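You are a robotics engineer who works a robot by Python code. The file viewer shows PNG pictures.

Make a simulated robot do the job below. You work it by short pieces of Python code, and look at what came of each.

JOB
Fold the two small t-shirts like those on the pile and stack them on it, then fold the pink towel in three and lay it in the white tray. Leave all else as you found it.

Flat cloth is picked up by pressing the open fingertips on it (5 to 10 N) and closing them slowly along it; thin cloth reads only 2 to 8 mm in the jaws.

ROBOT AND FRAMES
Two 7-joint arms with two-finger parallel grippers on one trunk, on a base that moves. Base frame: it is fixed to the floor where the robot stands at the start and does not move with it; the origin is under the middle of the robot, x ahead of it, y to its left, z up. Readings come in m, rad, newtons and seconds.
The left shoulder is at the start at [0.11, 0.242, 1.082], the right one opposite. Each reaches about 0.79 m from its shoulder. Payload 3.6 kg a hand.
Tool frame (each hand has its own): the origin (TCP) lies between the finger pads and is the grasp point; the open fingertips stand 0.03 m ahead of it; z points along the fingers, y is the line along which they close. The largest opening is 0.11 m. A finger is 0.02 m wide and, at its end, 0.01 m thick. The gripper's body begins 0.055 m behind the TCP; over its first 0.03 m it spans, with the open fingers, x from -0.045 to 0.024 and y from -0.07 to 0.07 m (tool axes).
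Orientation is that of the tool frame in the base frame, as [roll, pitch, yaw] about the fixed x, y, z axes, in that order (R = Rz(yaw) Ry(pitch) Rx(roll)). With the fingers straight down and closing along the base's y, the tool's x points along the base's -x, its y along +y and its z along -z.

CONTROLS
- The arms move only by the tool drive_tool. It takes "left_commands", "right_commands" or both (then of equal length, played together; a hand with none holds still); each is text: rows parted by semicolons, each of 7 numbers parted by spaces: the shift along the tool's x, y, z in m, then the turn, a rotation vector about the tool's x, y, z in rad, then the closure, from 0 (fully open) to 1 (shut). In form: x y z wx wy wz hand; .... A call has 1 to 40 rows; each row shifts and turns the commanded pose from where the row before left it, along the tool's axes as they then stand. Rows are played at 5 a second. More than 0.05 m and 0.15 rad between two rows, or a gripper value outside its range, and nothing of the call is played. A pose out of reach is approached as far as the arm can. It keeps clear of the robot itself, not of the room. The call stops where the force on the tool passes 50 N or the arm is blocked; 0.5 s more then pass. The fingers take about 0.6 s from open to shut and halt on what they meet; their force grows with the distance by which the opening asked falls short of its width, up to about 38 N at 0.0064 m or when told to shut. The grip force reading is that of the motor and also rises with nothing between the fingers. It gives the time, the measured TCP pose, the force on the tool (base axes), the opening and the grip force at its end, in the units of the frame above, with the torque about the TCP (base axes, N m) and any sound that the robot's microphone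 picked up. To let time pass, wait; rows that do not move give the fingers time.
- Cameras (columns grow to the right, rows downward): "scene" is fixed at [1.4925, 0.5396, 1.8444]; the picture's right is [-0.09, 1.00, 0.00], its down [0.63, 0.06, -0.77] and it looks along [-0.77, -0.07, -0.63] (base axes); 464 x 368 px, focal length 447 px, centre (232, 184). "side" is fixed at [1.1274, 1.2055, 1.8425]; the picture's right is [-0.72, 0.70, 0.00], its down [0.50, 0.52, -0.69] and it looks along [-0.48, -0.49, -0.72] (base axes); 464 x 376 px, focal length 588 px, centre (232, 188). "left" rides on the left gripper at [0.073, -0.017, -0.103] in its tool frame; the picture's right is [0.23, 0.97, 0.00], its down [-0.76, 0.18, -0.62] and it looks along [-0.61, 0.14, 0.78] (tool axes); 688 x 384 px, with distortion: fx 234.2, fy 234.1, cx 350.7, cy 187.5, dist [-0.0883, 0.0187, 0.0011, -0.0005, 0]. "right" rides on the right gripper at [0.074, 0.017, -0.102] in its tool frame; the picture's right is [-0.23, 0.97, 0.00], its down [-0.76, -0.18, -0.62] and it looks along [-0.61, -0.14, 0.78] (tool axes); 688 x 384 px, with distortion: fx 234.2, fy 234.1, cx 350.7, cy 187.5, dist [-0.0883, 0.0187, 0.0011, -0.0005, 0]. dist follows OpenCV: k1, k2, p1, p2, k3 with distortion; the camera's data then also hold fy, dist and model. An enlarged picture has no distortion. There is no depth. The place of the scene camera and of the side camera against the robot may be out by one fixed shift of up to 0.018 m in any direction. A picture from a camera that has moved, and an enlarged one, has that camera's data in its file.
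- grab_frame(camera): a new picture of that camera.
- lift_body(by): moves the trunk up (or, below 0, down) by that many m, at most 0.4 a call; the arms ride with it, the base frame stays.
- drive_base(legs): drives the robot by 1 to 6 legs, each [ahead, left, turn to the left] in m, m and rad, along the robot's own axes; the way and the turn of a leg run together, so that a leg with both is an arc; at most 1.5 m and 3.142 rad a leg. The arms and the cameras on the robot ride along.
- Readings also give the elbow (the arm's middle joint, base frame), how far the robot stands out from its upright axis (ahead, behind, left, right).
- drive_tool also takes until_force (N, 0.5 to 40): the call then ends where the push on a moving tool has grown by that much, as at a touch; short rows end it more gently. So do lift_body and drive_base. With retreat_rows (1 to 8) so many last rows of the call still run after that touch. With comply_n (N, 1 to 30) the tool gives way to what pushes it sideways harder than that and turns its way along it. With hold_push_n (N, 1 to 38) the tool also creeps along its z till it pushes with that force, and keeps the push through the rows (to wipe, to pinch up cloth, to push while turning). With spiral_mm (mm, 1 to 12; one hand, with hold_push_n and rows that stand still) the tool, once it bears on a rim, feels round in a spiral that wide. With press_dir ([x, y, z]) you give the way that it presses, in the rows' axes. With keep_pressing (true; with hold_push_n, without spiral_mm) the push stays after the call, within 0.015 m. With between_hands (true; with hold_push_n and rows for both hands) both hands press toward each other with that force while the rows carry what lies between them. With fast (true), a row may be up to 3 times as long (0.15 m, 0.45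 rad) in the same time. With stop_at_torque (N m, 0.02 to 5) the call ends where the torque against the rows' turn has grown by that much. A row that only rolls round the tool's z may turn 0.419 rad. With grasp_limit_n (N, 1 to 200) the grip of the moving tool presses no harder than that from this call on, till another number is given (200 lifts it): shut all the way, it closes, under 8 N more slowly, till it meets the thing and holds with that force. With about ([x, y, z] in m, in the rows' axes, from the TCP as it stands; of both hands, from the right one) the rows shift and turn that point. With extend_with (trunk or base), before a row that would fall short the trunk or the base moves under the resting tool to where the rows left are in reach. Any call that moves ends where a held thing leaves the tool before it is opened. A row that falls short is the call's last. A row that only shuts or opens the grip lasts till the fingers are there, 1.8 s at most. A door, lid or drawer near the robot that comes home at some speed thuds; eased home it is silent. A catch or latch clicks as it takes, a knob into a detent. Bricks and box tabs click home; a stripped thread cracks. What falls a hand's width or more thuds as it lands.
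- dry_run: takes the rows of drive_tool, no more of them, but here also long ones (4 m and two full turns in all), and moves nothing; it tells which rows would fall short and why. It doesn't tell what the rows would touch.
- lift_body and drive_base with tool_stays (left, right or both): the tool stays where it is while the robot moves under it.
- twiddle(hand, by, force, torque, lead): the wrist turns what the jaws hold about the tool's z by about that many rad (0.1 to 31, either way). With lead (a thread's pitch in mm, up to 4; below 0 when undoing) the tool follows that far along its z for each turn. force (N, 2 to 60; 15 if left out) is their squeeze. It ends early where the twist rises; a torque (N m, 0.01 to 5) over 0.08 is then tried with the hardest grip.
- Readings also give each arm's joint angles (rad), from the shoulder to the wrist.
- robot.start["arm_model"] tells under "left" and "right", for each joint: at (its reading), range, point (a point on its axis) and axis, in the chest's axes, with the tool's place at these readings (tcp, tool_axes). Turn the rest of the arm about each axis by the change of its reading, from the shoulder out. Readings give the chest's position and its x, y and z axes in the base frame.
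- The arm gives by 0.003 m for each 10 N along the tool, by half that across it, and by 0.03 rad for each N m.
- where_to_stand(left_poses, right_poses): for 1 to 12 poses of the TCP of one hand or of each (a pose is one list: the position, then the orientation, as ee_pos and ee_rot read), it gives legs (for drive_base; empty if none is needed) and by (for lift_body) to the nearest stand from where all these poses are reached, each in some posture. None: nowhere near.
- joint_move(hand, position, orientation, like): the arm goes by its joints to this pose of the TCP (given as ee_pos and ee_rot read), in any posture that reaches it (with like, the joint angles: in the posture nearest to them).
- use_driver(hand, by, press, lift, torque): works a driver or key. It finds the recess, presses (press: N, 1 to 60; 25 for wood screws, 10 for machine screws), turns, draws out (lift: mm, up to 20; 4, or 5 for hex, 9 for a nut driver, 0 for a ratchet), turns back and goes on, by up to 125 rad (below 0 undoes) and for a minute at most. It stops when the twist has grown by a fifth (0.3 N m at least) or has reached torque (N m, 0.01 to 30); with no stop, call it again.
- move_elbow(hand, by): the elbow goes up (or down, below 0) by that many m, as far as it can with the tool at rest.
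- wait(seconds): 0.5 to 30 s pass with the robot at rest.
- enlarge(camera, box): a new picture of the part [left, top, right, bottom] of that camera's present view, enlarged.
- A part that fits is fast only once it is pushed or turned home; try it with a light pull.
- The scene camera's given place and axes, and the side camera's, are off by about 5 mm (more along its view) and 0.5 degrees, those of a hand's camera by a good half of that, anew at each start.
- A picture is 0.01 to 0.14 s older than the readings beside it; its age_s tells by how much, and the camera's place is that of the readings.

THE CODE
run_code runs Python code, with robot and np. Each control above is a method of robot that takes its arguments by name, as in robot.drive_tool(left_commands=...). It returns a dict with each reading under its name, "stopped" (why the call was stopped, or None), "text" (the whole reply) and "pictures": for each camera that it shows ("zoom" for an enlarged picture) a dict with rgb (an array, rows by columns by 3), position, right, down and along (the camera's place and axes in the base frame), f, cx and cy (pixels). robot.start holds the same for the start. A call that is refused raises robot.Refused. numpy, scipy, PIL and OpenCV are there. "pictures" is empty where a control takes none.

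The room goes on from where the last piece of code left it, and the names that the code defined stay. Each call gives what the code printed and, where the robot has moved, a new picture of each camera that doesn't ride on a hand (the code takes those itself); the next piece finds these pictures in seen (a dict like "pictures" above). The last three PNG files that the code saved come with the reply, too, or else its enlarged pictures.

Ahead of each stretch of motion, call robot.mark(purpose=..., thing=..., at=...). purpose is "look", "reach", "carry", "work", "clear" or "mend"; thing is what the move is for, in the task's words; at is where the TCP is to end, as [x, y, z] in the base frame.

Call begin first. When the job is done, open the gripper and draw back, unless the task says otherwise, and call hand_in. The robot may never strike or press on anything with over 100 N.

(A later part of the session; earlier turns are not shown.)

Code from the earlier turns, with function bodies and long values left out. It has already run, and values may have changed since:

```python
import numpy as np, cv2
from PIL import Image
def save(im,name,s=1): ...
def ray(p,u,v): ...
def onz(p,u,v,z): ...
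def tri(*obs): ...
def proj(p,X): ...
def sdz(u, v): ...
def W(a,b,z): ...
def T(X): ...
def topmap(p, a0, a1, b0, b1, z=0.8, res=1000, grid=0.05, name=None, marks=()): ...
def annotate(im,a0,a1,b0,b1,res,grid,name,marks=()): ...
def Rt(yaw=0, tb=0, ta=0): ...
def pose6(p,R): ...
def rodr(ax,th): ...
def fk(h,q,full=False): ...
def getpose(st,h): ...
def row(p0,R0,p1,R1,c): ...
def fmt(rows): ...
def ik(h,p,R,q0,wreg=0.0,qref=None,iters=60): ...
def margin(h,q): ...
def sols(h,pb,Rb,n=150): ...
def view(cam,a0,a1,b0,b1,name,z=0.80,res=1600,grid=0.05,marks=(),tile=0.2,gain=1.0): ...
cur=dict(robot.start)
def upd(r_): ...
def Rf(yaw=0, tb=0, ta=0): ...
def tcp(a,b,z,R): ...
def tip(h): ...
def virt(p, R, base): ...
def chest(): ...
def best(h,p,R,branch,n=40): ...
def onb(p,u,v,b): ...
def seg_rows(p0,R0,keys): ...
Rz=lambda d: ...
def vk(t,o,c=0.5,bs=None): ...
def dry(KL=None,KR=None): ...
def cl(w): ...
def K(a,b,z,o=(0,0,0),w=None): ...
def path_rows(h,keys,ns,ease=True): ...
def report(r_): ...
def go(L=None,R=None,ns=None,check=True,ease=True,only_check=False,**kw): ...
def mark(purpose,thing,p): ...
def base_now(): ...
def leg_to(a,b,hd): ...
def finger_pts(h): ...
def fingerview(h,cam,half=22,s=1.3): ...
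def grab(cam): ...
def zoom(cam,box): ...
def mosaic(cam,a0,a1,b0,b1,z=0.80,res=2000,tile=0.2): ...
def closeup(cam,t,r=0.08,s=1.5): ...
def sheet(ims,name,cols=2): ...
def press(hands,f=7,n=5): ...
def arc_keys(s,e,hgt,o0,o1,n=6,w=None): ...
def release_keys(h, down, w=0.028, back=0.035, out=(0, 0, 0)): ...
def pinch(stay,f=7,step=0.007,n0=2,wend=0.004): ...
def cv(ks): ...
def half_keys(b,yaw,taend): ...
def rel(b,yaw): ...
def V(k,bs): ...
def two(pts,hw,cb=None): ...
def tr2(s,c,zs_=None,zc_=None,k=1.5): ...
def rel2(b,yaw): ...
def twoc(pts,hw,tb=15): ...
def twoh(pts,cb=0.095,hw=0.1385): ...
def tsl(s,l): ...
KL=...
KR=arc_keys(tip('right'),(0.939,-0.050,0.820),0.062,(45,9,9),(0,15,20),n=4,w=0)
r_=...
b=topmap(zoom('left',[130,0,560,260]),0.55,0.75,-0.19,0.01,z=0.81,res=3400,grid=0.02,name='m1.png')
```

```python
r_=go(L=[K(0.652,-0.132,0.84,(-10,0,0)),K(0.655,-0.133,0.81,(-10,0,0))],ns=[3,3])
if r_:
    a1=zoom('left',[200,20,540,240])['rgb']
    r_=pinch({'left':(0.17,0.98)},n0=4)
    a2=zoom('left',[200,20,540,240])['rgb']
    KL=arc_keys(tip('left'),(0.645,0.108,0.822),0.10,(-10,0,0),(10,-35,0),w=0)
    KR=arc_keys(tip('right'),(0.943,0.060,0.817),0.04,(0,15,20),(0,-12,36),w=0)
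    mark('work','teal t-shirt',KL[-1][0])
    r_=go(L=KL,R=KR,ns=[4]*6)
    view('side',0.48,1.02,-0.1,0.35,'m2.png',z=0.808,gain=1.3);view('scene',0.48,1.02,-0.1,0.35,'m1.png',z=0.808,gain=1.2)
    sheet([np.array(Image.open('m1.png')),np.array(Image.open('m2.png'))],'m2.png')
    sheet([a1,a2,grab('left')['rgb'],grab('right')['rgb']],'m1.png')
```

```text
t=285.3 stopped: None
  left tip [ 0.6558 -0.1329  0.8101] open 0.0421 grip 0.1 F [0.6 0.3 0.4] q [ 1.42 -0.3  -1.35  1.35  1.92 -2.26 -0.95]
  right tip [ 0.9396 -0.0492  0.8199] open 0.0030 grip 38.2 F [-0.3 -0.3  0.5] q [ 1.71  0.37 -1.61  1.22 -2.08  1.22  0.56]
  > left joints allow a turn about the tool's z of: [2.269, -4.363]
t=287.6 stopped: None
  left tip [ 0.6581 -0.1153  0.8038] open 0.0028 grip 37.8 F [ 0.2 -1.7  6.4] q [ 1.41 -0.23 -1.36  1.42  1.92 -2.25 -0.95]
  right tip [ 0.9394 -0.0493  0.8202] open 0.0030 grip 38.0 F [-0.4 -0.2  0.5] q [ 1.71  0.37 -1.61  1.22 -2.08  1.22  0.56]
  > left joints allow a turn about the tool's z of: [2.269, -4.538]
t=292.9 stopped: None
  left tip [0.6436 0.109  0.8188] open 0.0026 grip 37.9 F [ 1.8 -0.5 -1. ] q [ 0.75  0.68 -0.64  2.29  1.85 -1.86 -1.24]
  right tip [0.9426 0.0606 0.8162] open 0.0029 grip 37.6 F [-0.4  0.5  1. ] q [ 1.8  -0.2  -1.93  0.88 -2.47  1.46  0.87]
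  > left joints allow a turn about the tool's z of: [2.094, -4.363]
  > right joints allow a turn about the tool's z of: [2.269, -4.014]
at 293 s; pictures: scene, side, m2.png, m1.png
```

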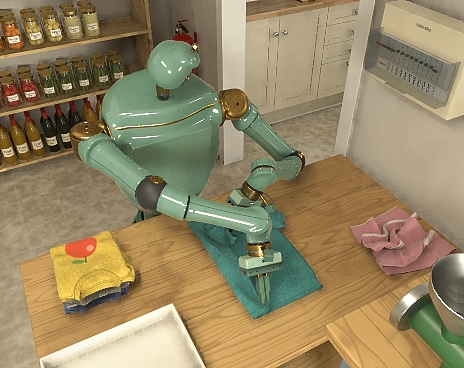

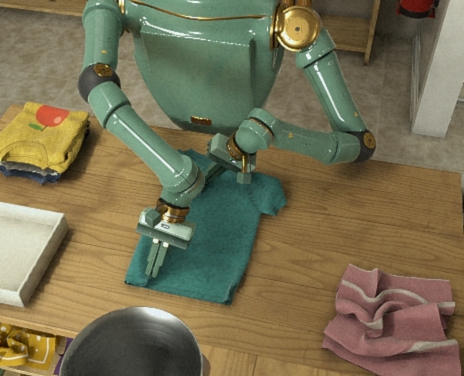

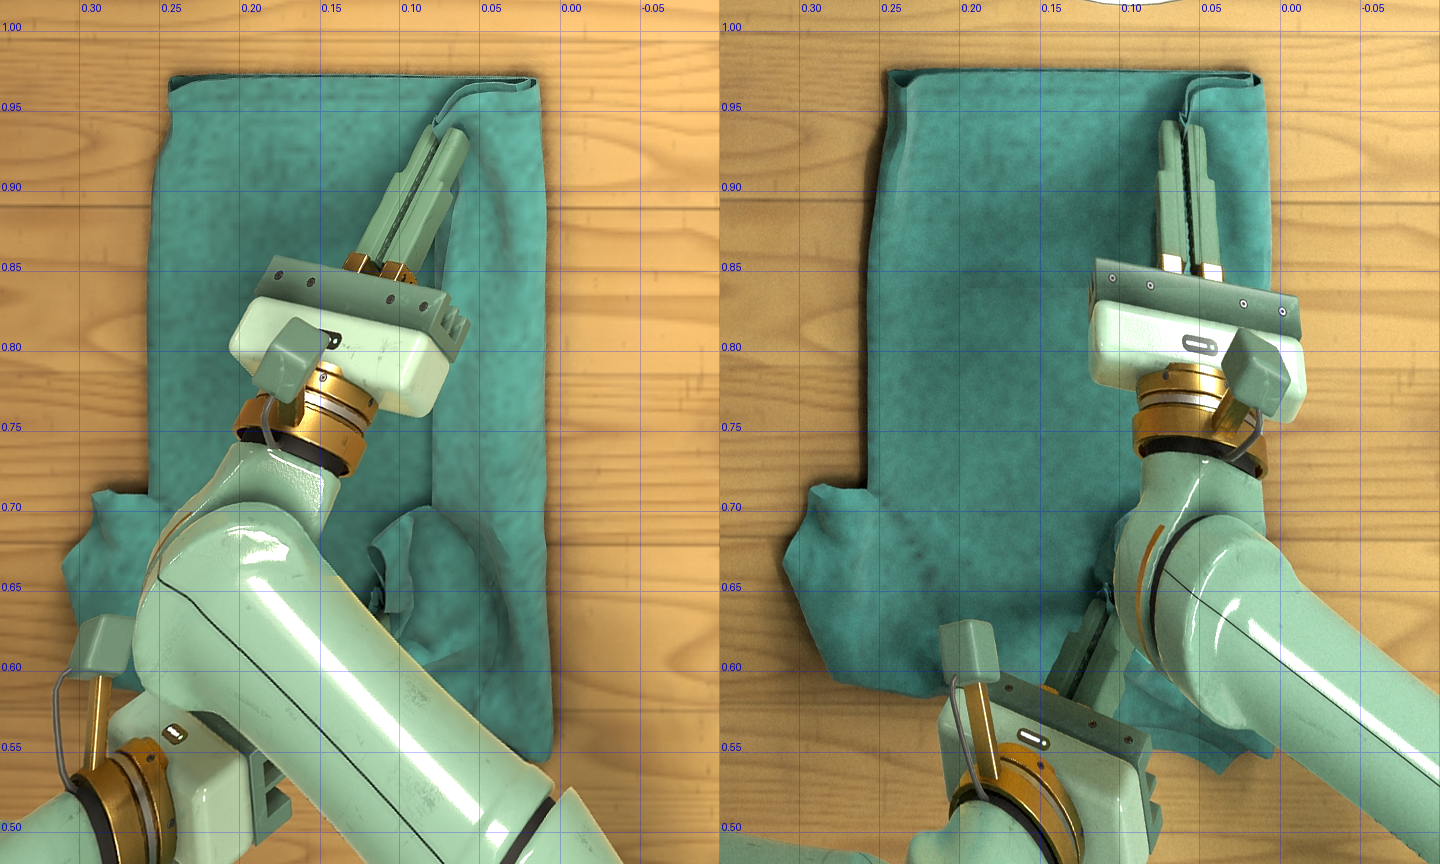

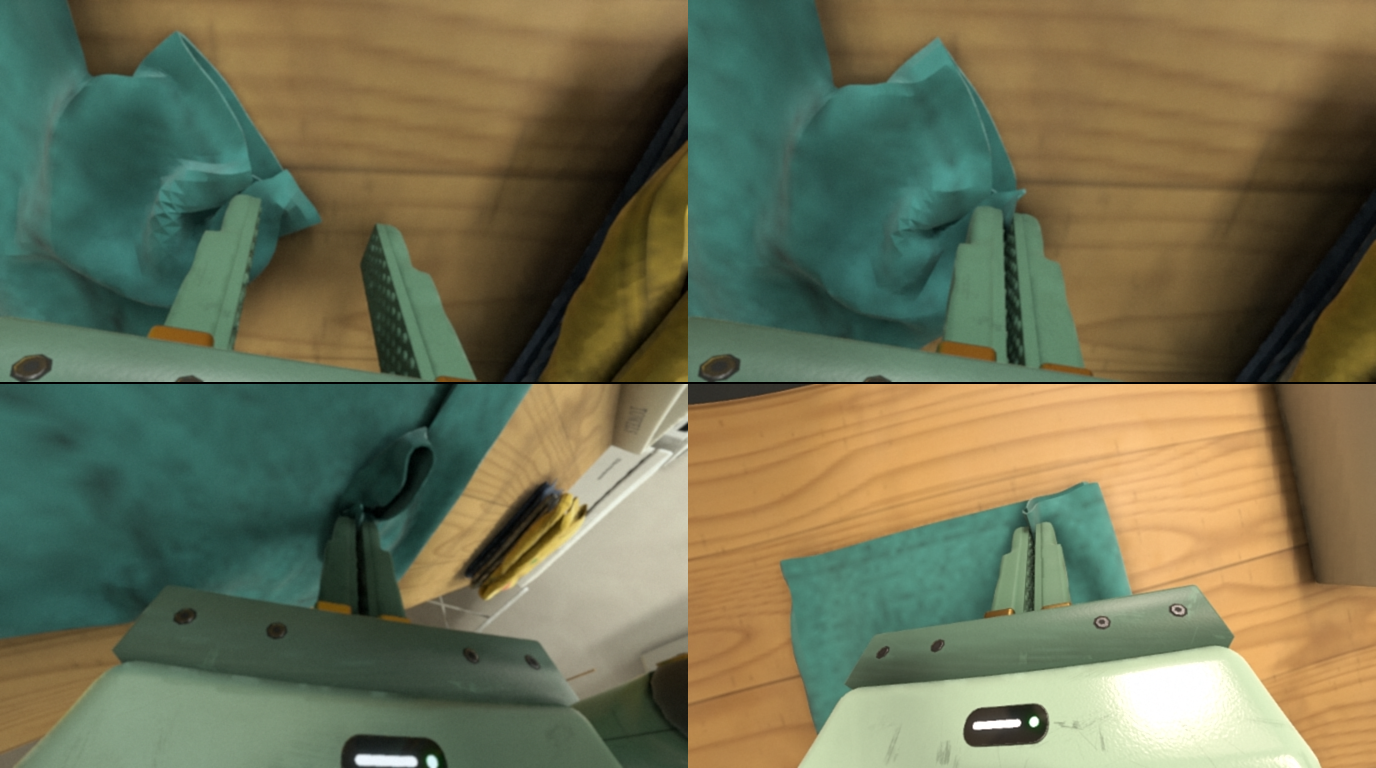

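```python
mark('clear','teal t-shirt',tcp(0.68,0.2,0.89,Rf()))
RL=release_keys('left',(0,1),w=0.03,out=(0,0.025,-0.008));RR=release_keys('right',(0,1),back=0.028,out=(0,0.012,-0.004))
RL+=[K(0.68,0.22,0.89,(0,-10,0),w=0.045),K(0.80,0.20,0.89,(0,0,10))];RR+=[K(0.85,-0.02,0.90,(0,0,15),w=0.045),K(0.70,-0.02,0.89,(0,0,0))]
r_=go(L=RL,R=RR,ns=[4,3,6,6])
if r_:
    mark('reach','teal t-shirt',tcp(0.635,0.295,0.806,Rf()))
    r_=upd(robot.drive_base(legs=[leg_to(0.25,0.145,0)]));report(r_);print(base_now())
    view('side',0.48,1.02,-0.05,0.35,'m2.png',z=0.808,gain=1.3);view('scene',0.48,1.02,-0.05,0.35,'m1.png',z=0.808,gain=1.2)
    sheet([np.array(Image.open('m1.png')),np.array(Image.open('m2.png'))],'m2.png')
    r_=go(L=[K(0.90,0.275,0.88,(0,0,14)),K(0.948,0.245,0.85,(0,0,12))],R=[K(0.65,0.22,0.885),K(0.635,0.29,0.86)],ns=[5,4])
    a=topmap(zoom('left',[130,0,560,260]),0.85,1.03,0.15,0.33,z=0.807,res=3400,grid=0.02,name='m1.png');b=topmap(zoom('right',[130,0,560,260]),0.55,0.73,0.18,0.36,z=0.81,res=3400,grid=0.02,name='m1.png');sheet([a,b],'m1.png')
```

```text
t=297.2 stopped: None
  left tip [0.8005 0.1998 0.8904] open 0.0460 grip 0.0 F [0.1 0.5 0.2] q [ 1.42  0.59 -0.97  1.82  2.11 -2.45 -1.18]
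  right tip [ 0.7002 -0.0207  0.8905] open 0.0452 grip 0.0 F [ 0.1 -0.4  0.1] q [ 1.98  0.38 -1.67  1.9  -2.01  1.8   0.94]
  > left joints allow a turn about the tool's z of: [2.094, -4.538]
  > right joints allow a turn about the tool's z of: [2.618, -4.014]
t=298.9 stopped: None
  left tip [0.8044 0.3201 0.8897] open 0.0460 grip 0.1 F [ 0.   0.2 -0.1] q [ 1.42  0.59 -0.97  1.83  2.1  -2.44 -1.18]
  right tip [0.7049 0.0989 0.8899] open 0.0452 grip 0.0 F [ 0.  -0.1 -0.1] q [ 1.98  0.38 -1.67  1.9  -2.01  1.8   0.94]
[0.2504 0.1492 0.0024]
t=301.6 stopped: None
  left tip [0.9476 0.2454 0.8502] open 0.0460 grip 0.1 F [ 0.4 -0.1 -0.1] q [ 1.57  0.14 -1.08  0.94  1.6  -1.96 -1.83]
  right tip [0.6349 0.2899 0.8597] open 0.0452 grip 0.1 F [-0.2 -0.3 -0.3] q [ 1.89 -0.22 -1.65  1.53 -2.05  1.78  1.2 ]
  > left joints allow a turn about the tool's z of: [1.047, -4.712]
  > right joints allow a turn about the tool's z of: [2.269, -0.524]
at 302 s; pictures: scene, side, m2.png, m1.png
```

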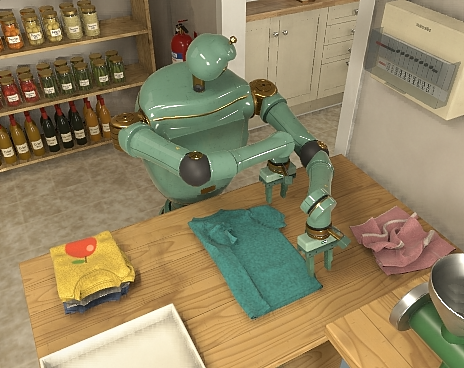

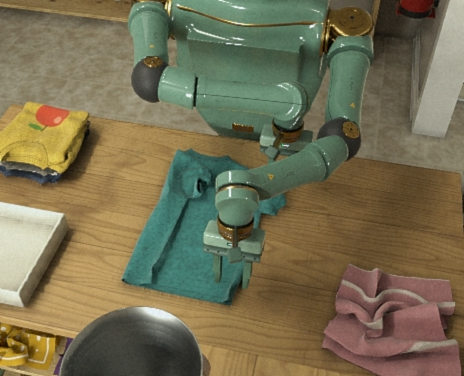

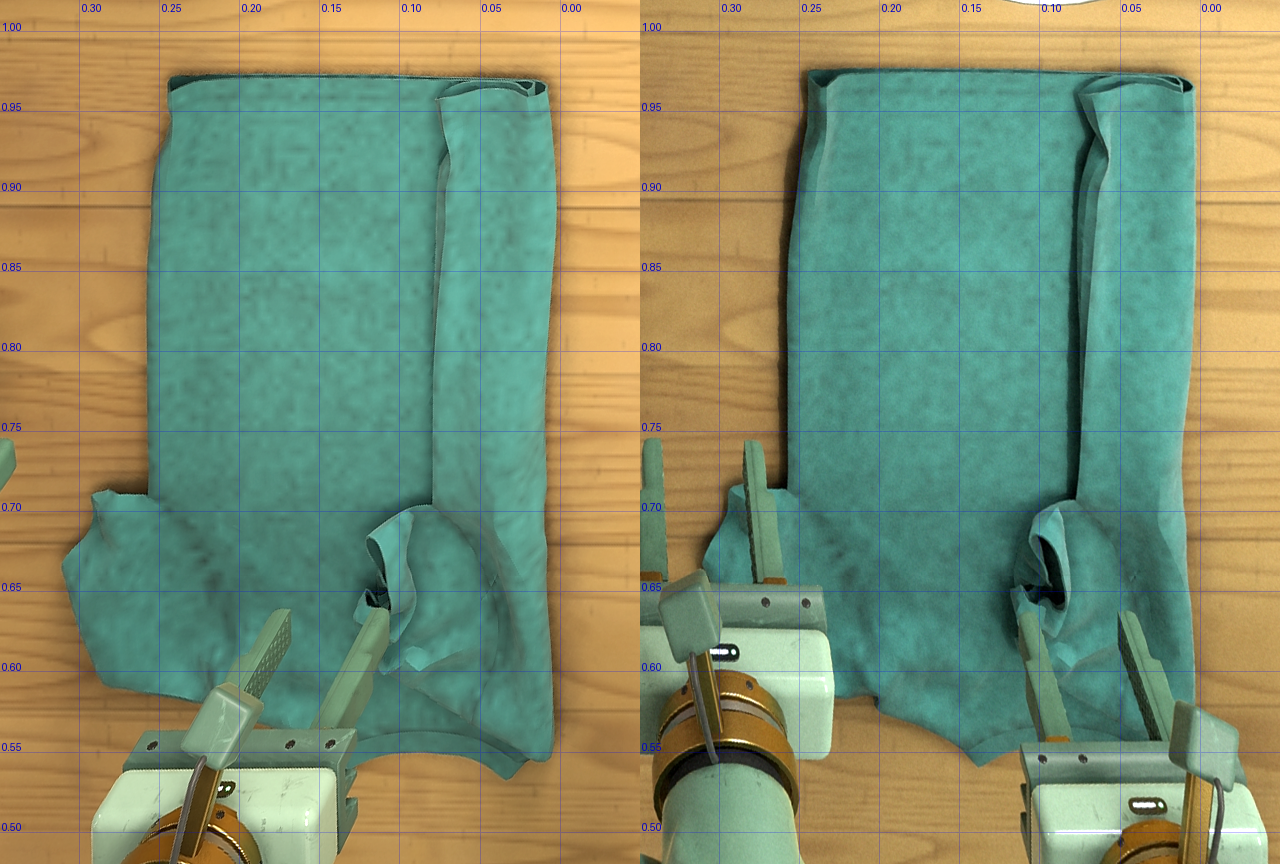

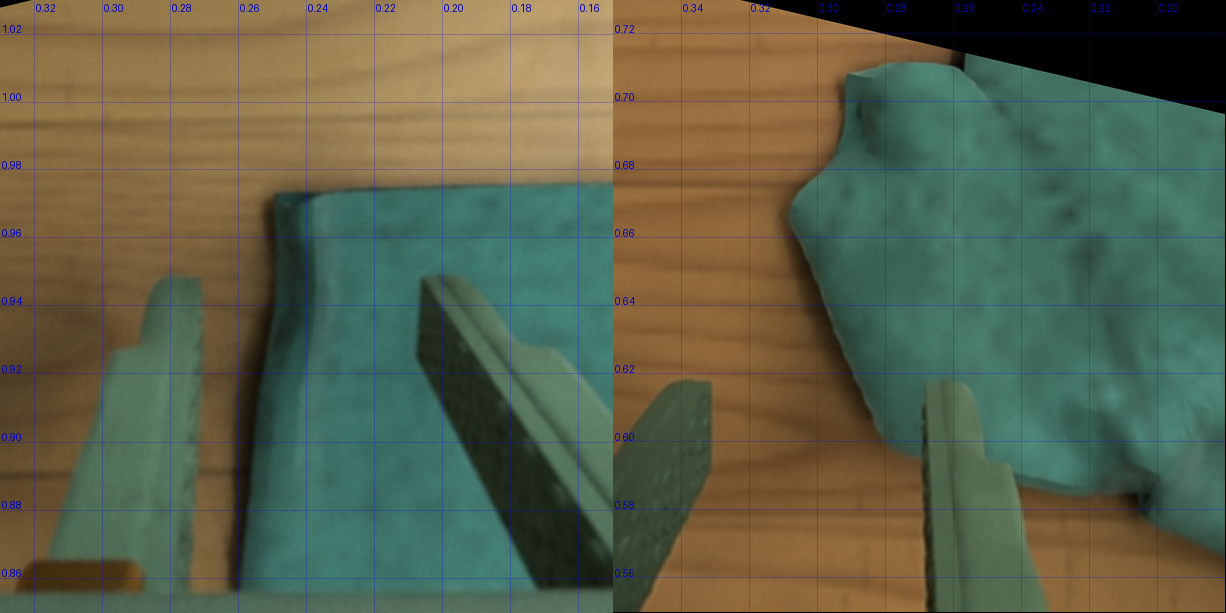

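```python
r_=go(L=[K(0.951,0.248,0.811,(0,0,12))],R=[K(0.632,0.295,0.811)],ns=[5])
if r_:
    r_=pinch({'left':(0,-1),'right':(0,-1)},n0=4)
    a1=[zoom('left',[200,20,540,240])['rgb'],zoom('right',[180,20,520,240])['rgb']]
    KL=arc_keys(tip('left'),(0.951,0.148,0.818),0.034,(0,0,12),(0,16,34),w=0)
    KR=arc_keys(tip('right'),(0.632,0.100,0.830),0.066,(0,0,0),(0,35,0),w=0)
    mark('work','teal t-shirt',KR[-1][0])
    r_=go(L=KL,R=KR,ns=[3]*6)
    view('side',0.48,1.02,-0.05,0.35,'m2.png',z=0.808,gain=1.3);view('scene',0.48,1.02,-0.05,0.35,'m1.png',z=0.808,gain=1.2)
    sheet([np.array(Image.open('m1.png')),np.array(Image.open('m2.png'))],'m2.png')
    sheet(a1+[grab('left')['rgb'],grab('right')['rgb']],'m1.png')
```

```text
t=303.0 stopped: None
  left tip [0.9517 0.2473 0.8113] open 0.0460 grip 0.0 F [ 0.1  0.  -0.4] q [ 1.52  0.12 -1.09  0.87  1.52 -1.85 -1.92]
  right tip [0.632  0.295  0.8112] open 0.0452 grip 0.0 F [-0.1 -0.4  0.3] q [ 1.8  -0.25 -1.72  1.5  -2.1   1.7   1.24]
  > left joints allow a turn about the tool's z of: [1.047, -4.887]
  > right joints allow a turn about the tool's z of: [2.094, -0.698]
t=305.6 stopped: None
  left tip [0.9534 0.2282 0.8043] open 0.0031 grip 38.5 F [0.6 1.8 6.3] q [ 1.52  0.06 -1.09  0.79  1.48 -1.8  -1.94]
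  right tip [0.6312 0.2761 0.8035] open 0.0022 grip 38.0 F [-1.2  1.4  9.8] q [ 1.79 -0.19 -1.74  1.57 -2.12  1.69  1.26]
  > left joints allow a turn about the tool's z of: [1.047, -1.92]
  > right joints allow a turn about the tool's z of: [1.745, -4.363]
t=309.7 stopped: None
  left tip [0.9507 0.1464 0.8147] open 0.0031 grip 38.0 F [0.4 0.4 1.6] q [ 1.52 -0.13 -1.36  0.91  1.09 -1.8  -1.56]
  right tip [0.6333 0.0969 0.8274] open 0.0022 grip 37.5 F [-0.8 -0.5 -0.7] q [ 1.46  0.85 -1.47  2.32 -2.1   1.17  1.11]
  > left joints allow a turn about the tool's z of: [1.396, -4.887]
  > right joints allow a turn about the tool's z of: [2.618, -4.887]
at 310 s; pictures: scene, side, m2.png, m1.png
```

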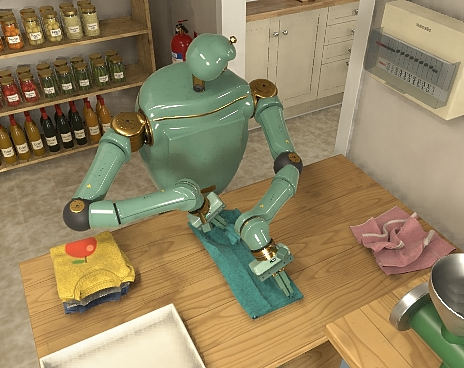

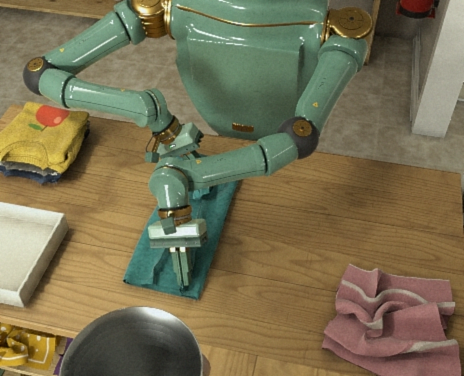

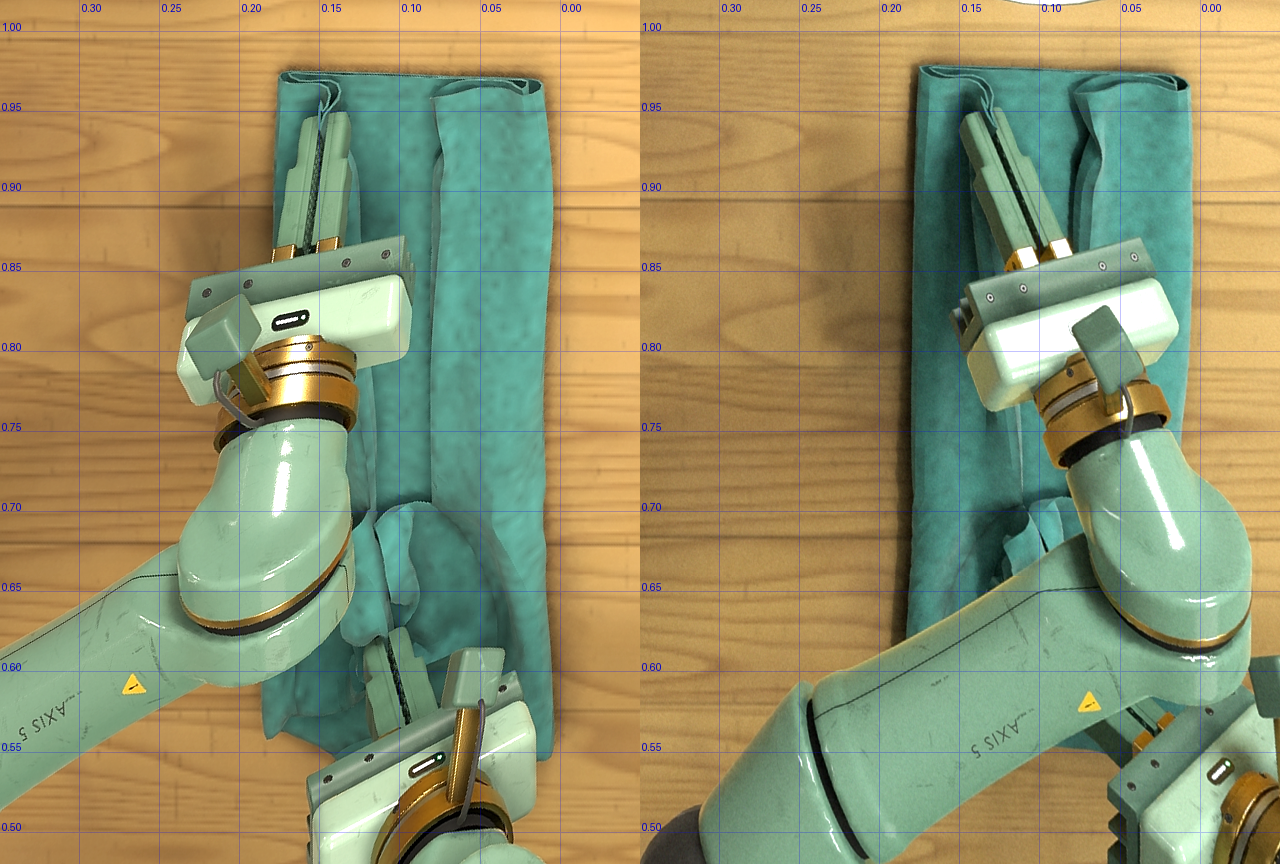

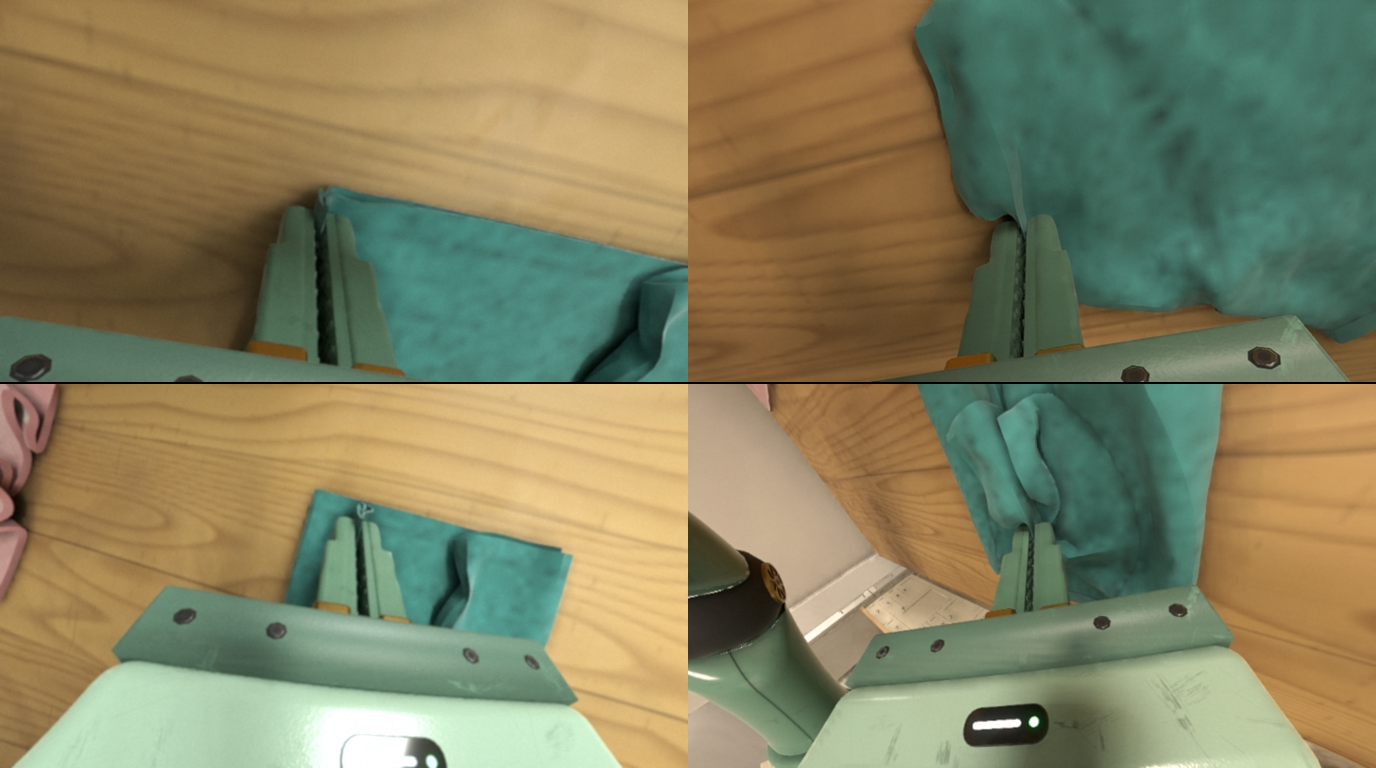

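```python
mark('clear','teal t-shirt',tcp(0.6,0.03,0.89,Rf()))
RL=release_keys('left',(0,-1),back=0.025,out=(0,-0.014,-0.003));RR=release_keys('right',(0,-1),w=0.032,out=(0,-0.025,-0.008))
RL+=[K(0.86,0.18,0.90,(25,0,18),w=0.05),K(0.72,0.21,0.90,(60,0,5))];RR+=[K(0.62,0.0,0.89,(-25,12,0),w=0.05),K(0.58,-0.01,0.89,(-60,0,0))]
r_=go(L=RL,R=RR,ns=[4,3,7,6])
print(T(cur['left_elbow']))
view('side',0.48,1.02,-0.05,0.3,'m2.png',z=0.81,gain=1.3);view('scene',0.48,1.02,-0.05,0.3,'m1.png',z=0.81,gain=1.2)
sheet([np.array(Image.open('m1.png')),np.array(Image.open('m2.png'))],'m2.png')
zs=closeup('side',(0.63,0.10,0.82),0.09);zc=closeup('scene',(0.63,0.10,0.82),0.09)
sheet([np.clip(x*1.3,0,255).astype(np.uint8) for x in(zs[0],zc[0],grab('left')['rgb'],grab('right')['rgb'])],'m1.png')
```

```text
DRY: right hand would fall short: row 20 (row 20: joint 4 at its end (1 is at the shoulder); short by 0.007 m and 0.052 rad; the last pose is in reach with the trunk moved by 0.05 m; with extend_with the robot looks for a place from which the rows are in reach)
[0.6509 0.3179 1.0001]
at 310 s; pictures: scene, side, m2.png, m1.png
```

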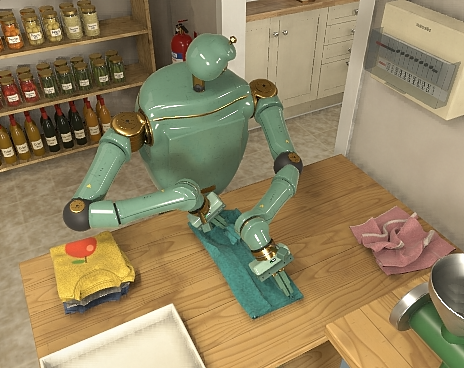

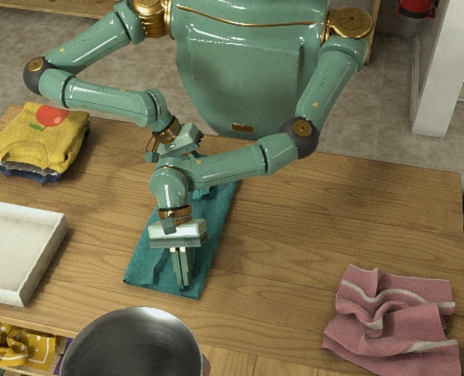

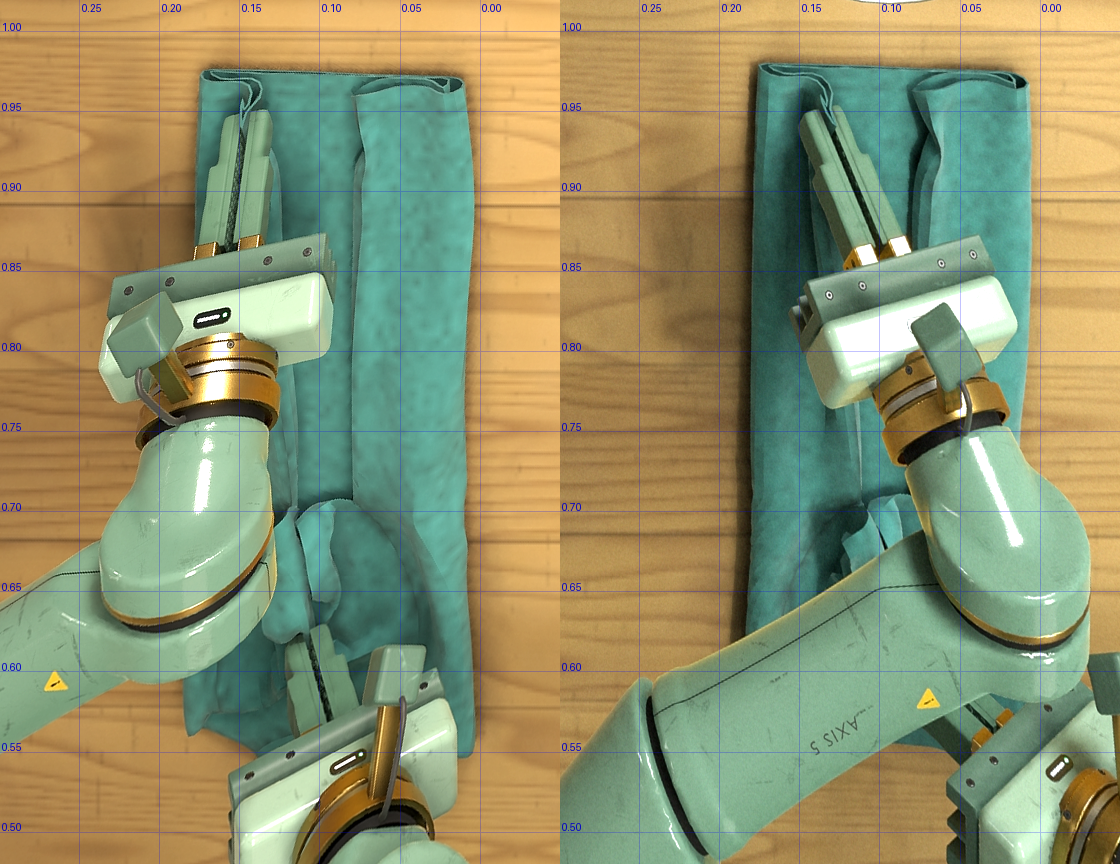

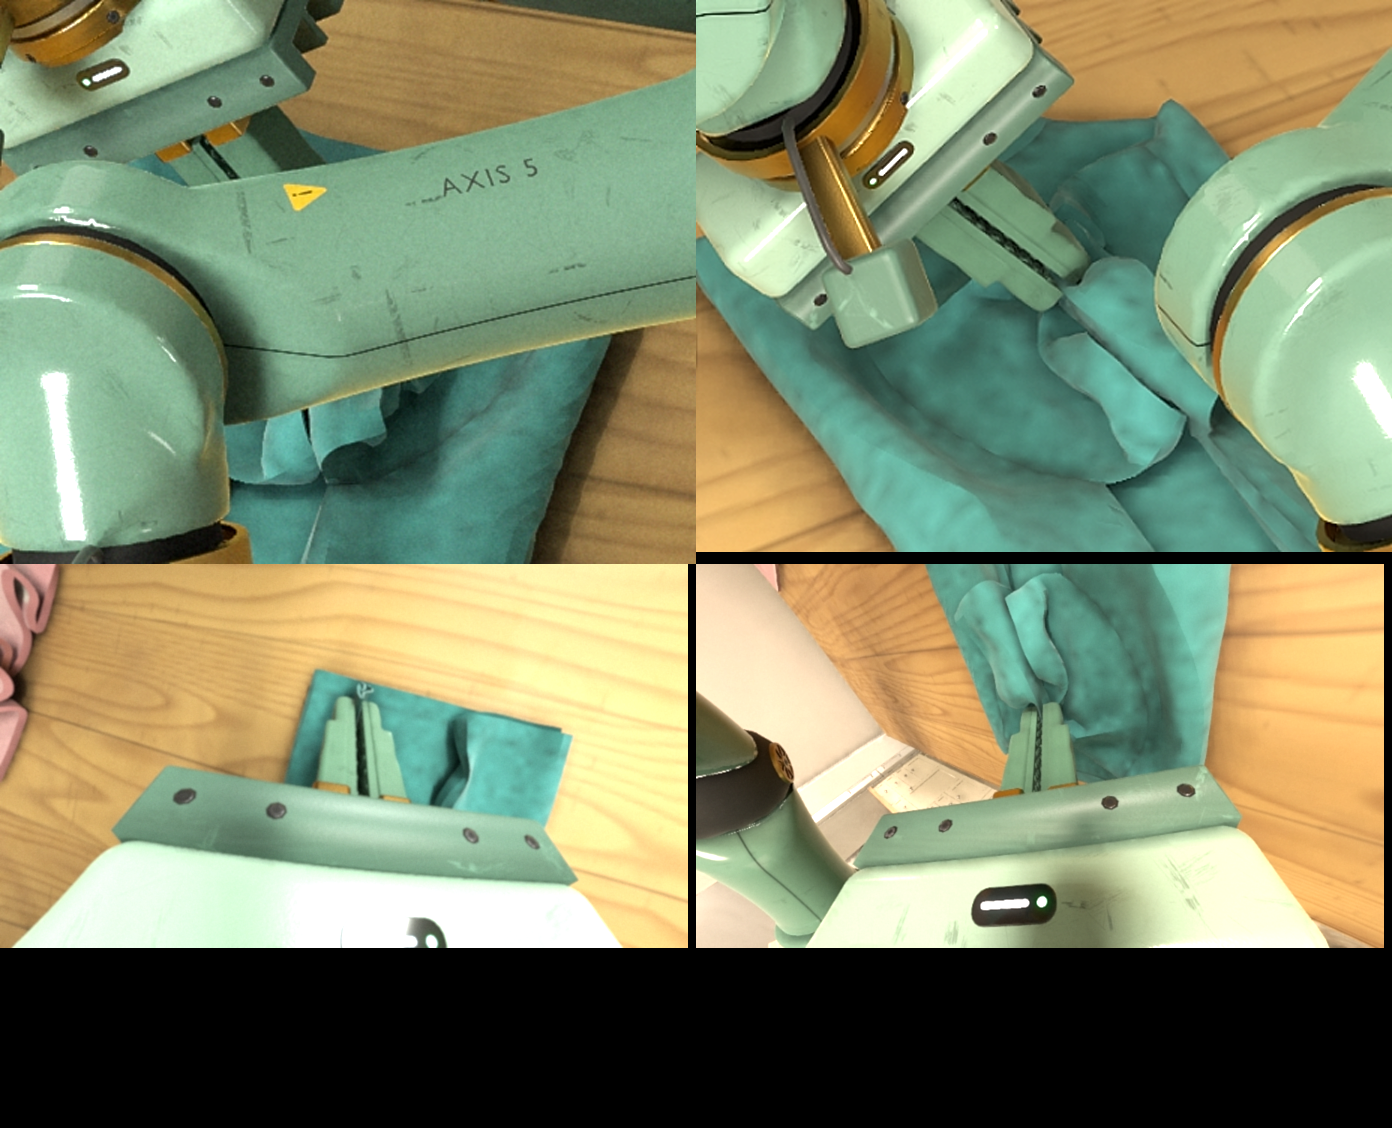

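```python
RL=release_keys('left',(0,-1),back=0.025,out=(0,-0.014,-0.003));RR=release_keys('right',(0,-1),w=0.032,out=(0,-0.025,-0.008))
RL+=[K(0.86,0.19,0.90,(25,0,18),w=0.05),K(0.70,0.26,0.90,(65,0,5))];RR+=[K(0.63,0.02,0.89,(-25,12,0),w=0.05),K(0.61,0.04,0.89,(-65,0,0))]
r_=go(L=RL,R=RR,ns=[4,3,7,6])
print(T(cur['left_elbow']))
if r_:
    mark('reach','teal t-shirt',tcp(0.57,0.03,0.806,Rf()))
    r_=upd(robot.drive_base(legs=[leg_to(0.22,0.09,0)]));report(r_);print(base_now())
view('side',0.48,1.02,-0.05,0.3,'m2.png',z=0.81,gain=1.3);view('scene',0.48,1.02,-0.05,0.3,'m1.png',z=0.81,gain=1.2)
sheet([np.array(Image.open('m1.png')),np.array(Image.open('m2.png'))],'m2.png')
zs=closeup('side',(0.63,0.10,0.82),0.09);zc=closeup('scene',(0.63,0.10,0.82),0.09)
sheet([np.clip(x*1.3,0,255).astype(np.uint8) for x in(zs[0],zc[0],grab('left')['rgb'],grab('right')['rgb'])],'m1.png')
```

```text
t=314.3 stopped: None
  left tip [0.7003 0.2593 0.9007] open 0.0506 grip 0.1 F [0.6 0.1 0.1] q [ 1.72  0.6  -1.34  2.1   2.27 -2.19  0.24]
  right tip [0.6098 0.041  0.8889] open 0.0510 grip 0.2 F [-0.2 -0.5 -0.2] q [ 1.81  0.6  -1.47  2.35 -2.18  2.01  2.22]
  > left joints allow a turn about the tool's z of: [3.665, -3.665]
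  > right joints allow a turn about the tool's z of: [1.222, -5.411]
[0.63   0.5387 1.065 ]
t=315.4 stopped: None
  left tip [0.6709 0.2019 0.9   ] open 0.0506 grip 0.0 F [1.  0.1 0.5] q [ 1.72  0.59 -1.34  2.1   2.27 -2.19  0.24]
  right tip [ 0.5802 -0.0168  0.8887] open 0.0510 grip 0.0 F [-0.2  0.2  0.1] q [ 1.81  0.6  -1.47  2.35 -2.17  2.01  2.22]
[ 0.2207  0.0848 -0.1122]
at 315 s; pictures: scene, side, m2.png, m1.png
```

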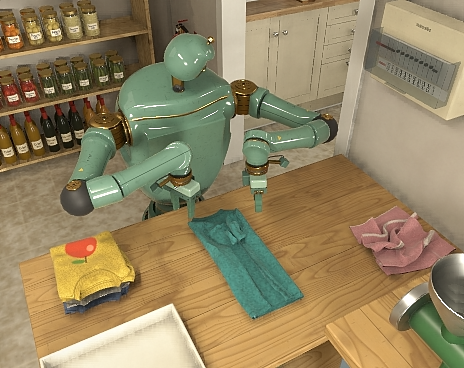

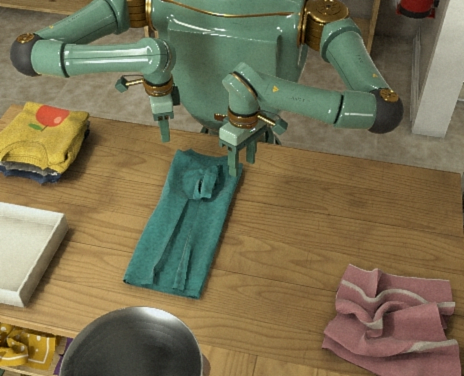

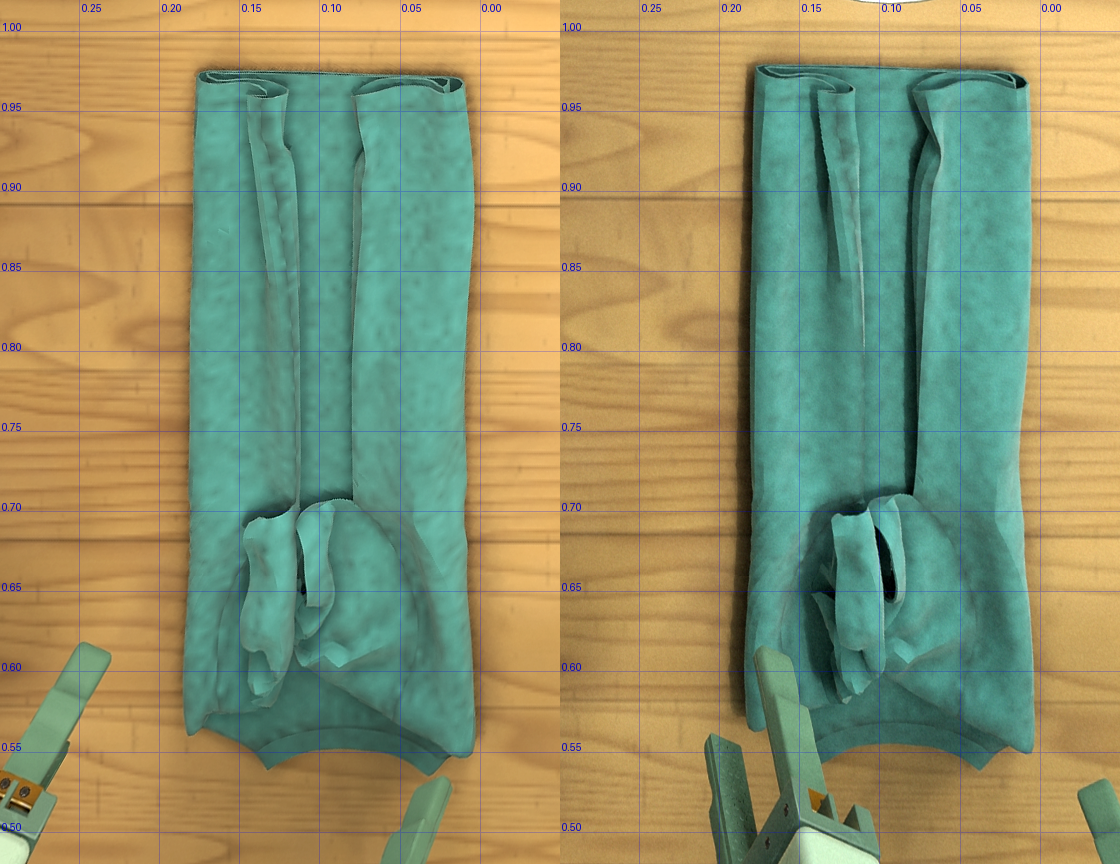

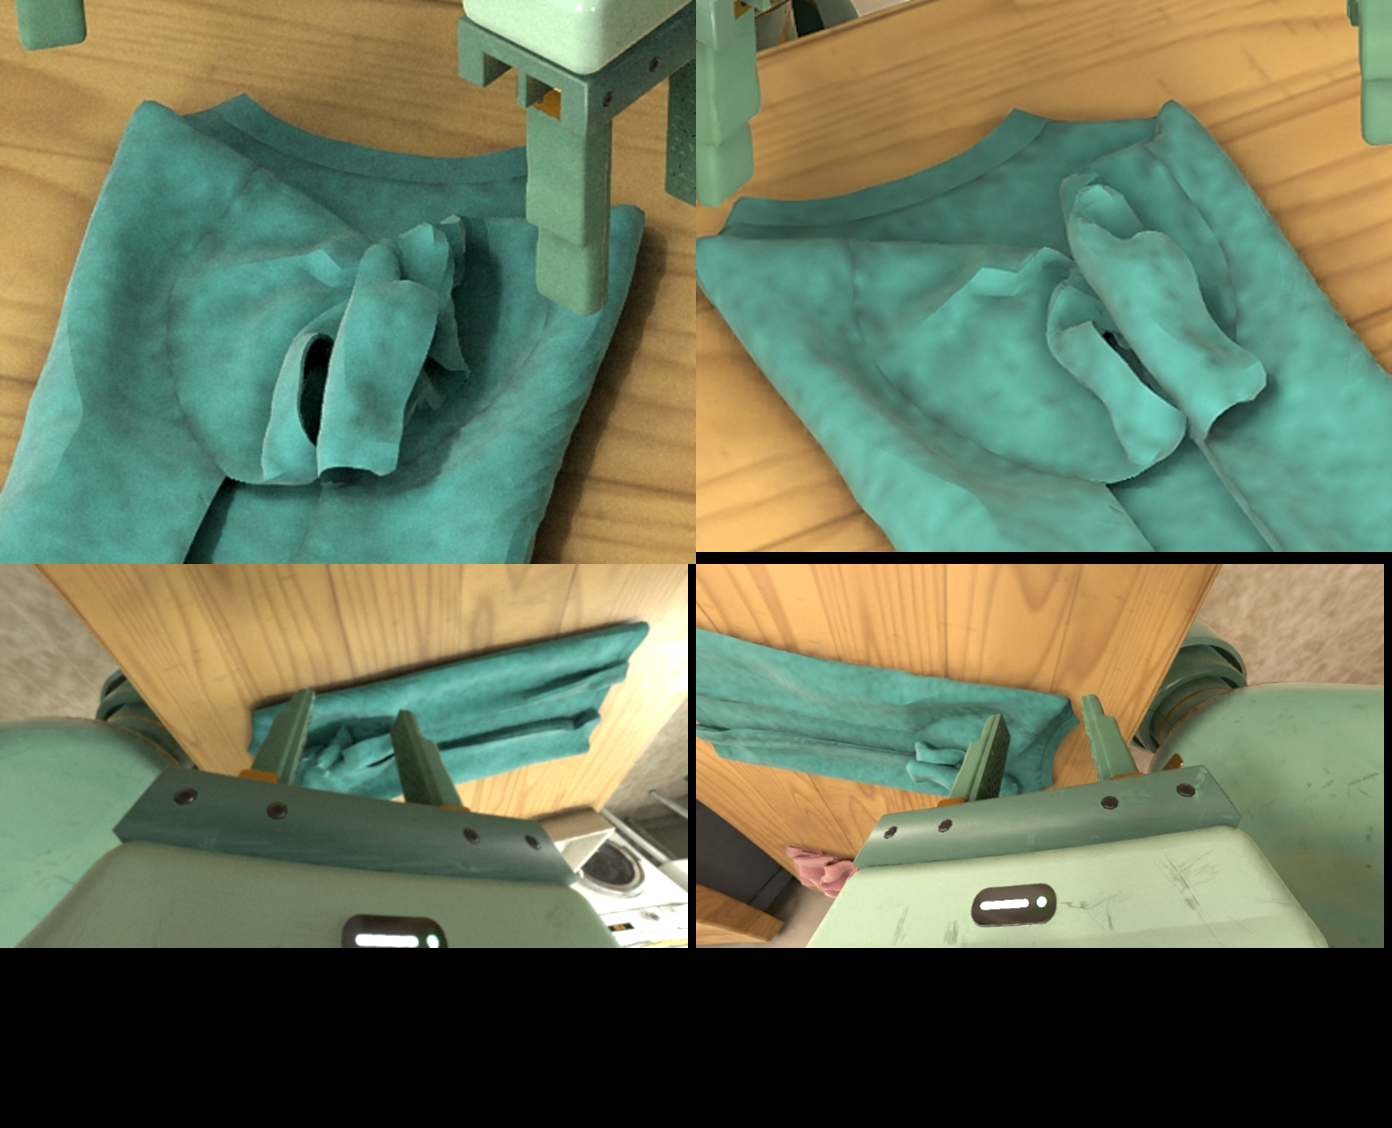

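```python
print(tr2((392,472),(570,372)),tr2((432,226),(404,186)),tr2((436,290),(468,238)),tr2((262,470),(432,457)),tr2((330,336),(398,324)))
print('collar',tr2((245,94),(45,198)),'shoulder L',tr2((641,209),(476,100)),'shoulder R',tr2((147,101),(3,240)))
```

```text
(array([0.7124, 0.1355, 0.8323]), [0.0036, 0.0036]) (array([0.6193, 0.1247, 0.8431]), [0.0007, 0.0007]) (array([0.6475, 0.1327, 0.8418]), [0.0006, 0.0006]) (array([0.704 , 0.0904, 0.811 ]), [0.0017, 0.0017]) (array([0.6599, 0.101 , 0.8275]), [0.0003, 0.0003])
collar (array([0.5288, 0.0353, 0.8013]), [0.0008, 0.0008]) shoulder L (array([0.5638, 0.1816, 0.8112]), [0.0011, 0.0011]) shoulder R (array([0.5553, 0.0092, 0.8164]), [0.0007, 0.0007])
at 315 s; pictures: none, as the robot has not moved
```

```python
mark('work','teal t-shirt',tcp(0.652,0.122,0.812,Rf()))
r_=go(L=[K(0.655,0.135,0.87,(88,0,0),w=0.036),K(0.652,0.122,0.817,(90,0,0))],R=[K(0.565,-0.02,0.885,(-85,0,0),w=0.06),K(0.56,-0.02,0.875,(-90,0,3))],ns=[4,5])
if r_:
    r_=press(['left'],f=7,n=4)
    mark('reach','teal t-shirt',tcp(0.562,0.165,0.806,Rf()))
    r_=go(L=[K(0.648,0.124,0.86,(90,0,0)),K(0.575,0.163,0.865,(90,0,3),w=0.06),K(0.562,0.166,0.84,(90,0,3))],R=[K(0.56,-0.015,0.872,(-90,0,3)),K(0.559,0.01,0.86,(-90,0,3)),K(0.559,0.016,0.84,(-90,0,3))],ns=[3,4,3])
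    zs=closeup('side',(0.63,0.10,0.82),0.09);zc=closeup('scene',(0.63,0.10,0.82),0.09)
    sheet([np.clip(x*1.3,0,255).astype(np.uint8) for x in(zs[0],zc[0],zoom('left',[200,20,540,240])['rgb'],zoom('right',[180,20,520,240])['rgb'])],'m1.png')
```

```text
t=317.7 stopped: None
  left tip [0.6516 0.1206 0.818 ] open 0.0366 grip 0.1 F [0.1 0.5 1. ] q [ 1.62  0.35 -1.51  1.94  2.05 -2.    0.67]
  right tip [ 0.5596 -0.0213  0.8749] open 0.0600 grip 0.1 F [-0.4 -0.4 -0.2] q [ 1.73  0.59 -1.44  2.46 -2.32  2.09  2.72]
  > left joints allow a turn about the tool's z of: [4.014, -3.316]
  > right joints allow a turn about the tool's z of: [0.698, -6.109]
t=318.8 stopped: None
  left tip [0.6513 0.1204 0.813 ] open 0.0366 grip 0.0 F [0.7 0.2 2.4] q [ 1.61  0.35 -1.51  1.94  2.03 -2.    0.67]
  right tip [ 0.5594 -0.0211  0.8751] open 0.0600 grip 0.0 F [-0.2 -0.3 -0.2] q [ 1.73  0.59 -1.44  2.46 -2.32  2.09  2.72]
  > left joints allow a turn about the tool's z of: [4.014, -3.142]
t=321.2 stopped: None
  left tip [0.5615 0.166  0.8391] open 0.0604 grip 0.0 F [0.6 0.2 0. ] q [ 1.72  0.48 -1.58  2.38  2.06 -1.97  0.97]
  right tip [0.5589 0.0164 0.8398] open 0.0600 grip 0.1 F [-0.2 -0.2  0.1] q [ 1.66  0.44 -1.54  2.38 -2.44  2.06  2.8 ]
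  > left joints allow a turn about the tool's z of: [4.363, -2.269]
  > right joints allow a turn about the tool's z of: [0.524, -6.283]
at 321 s; pictures: scene, side, m1.png
```

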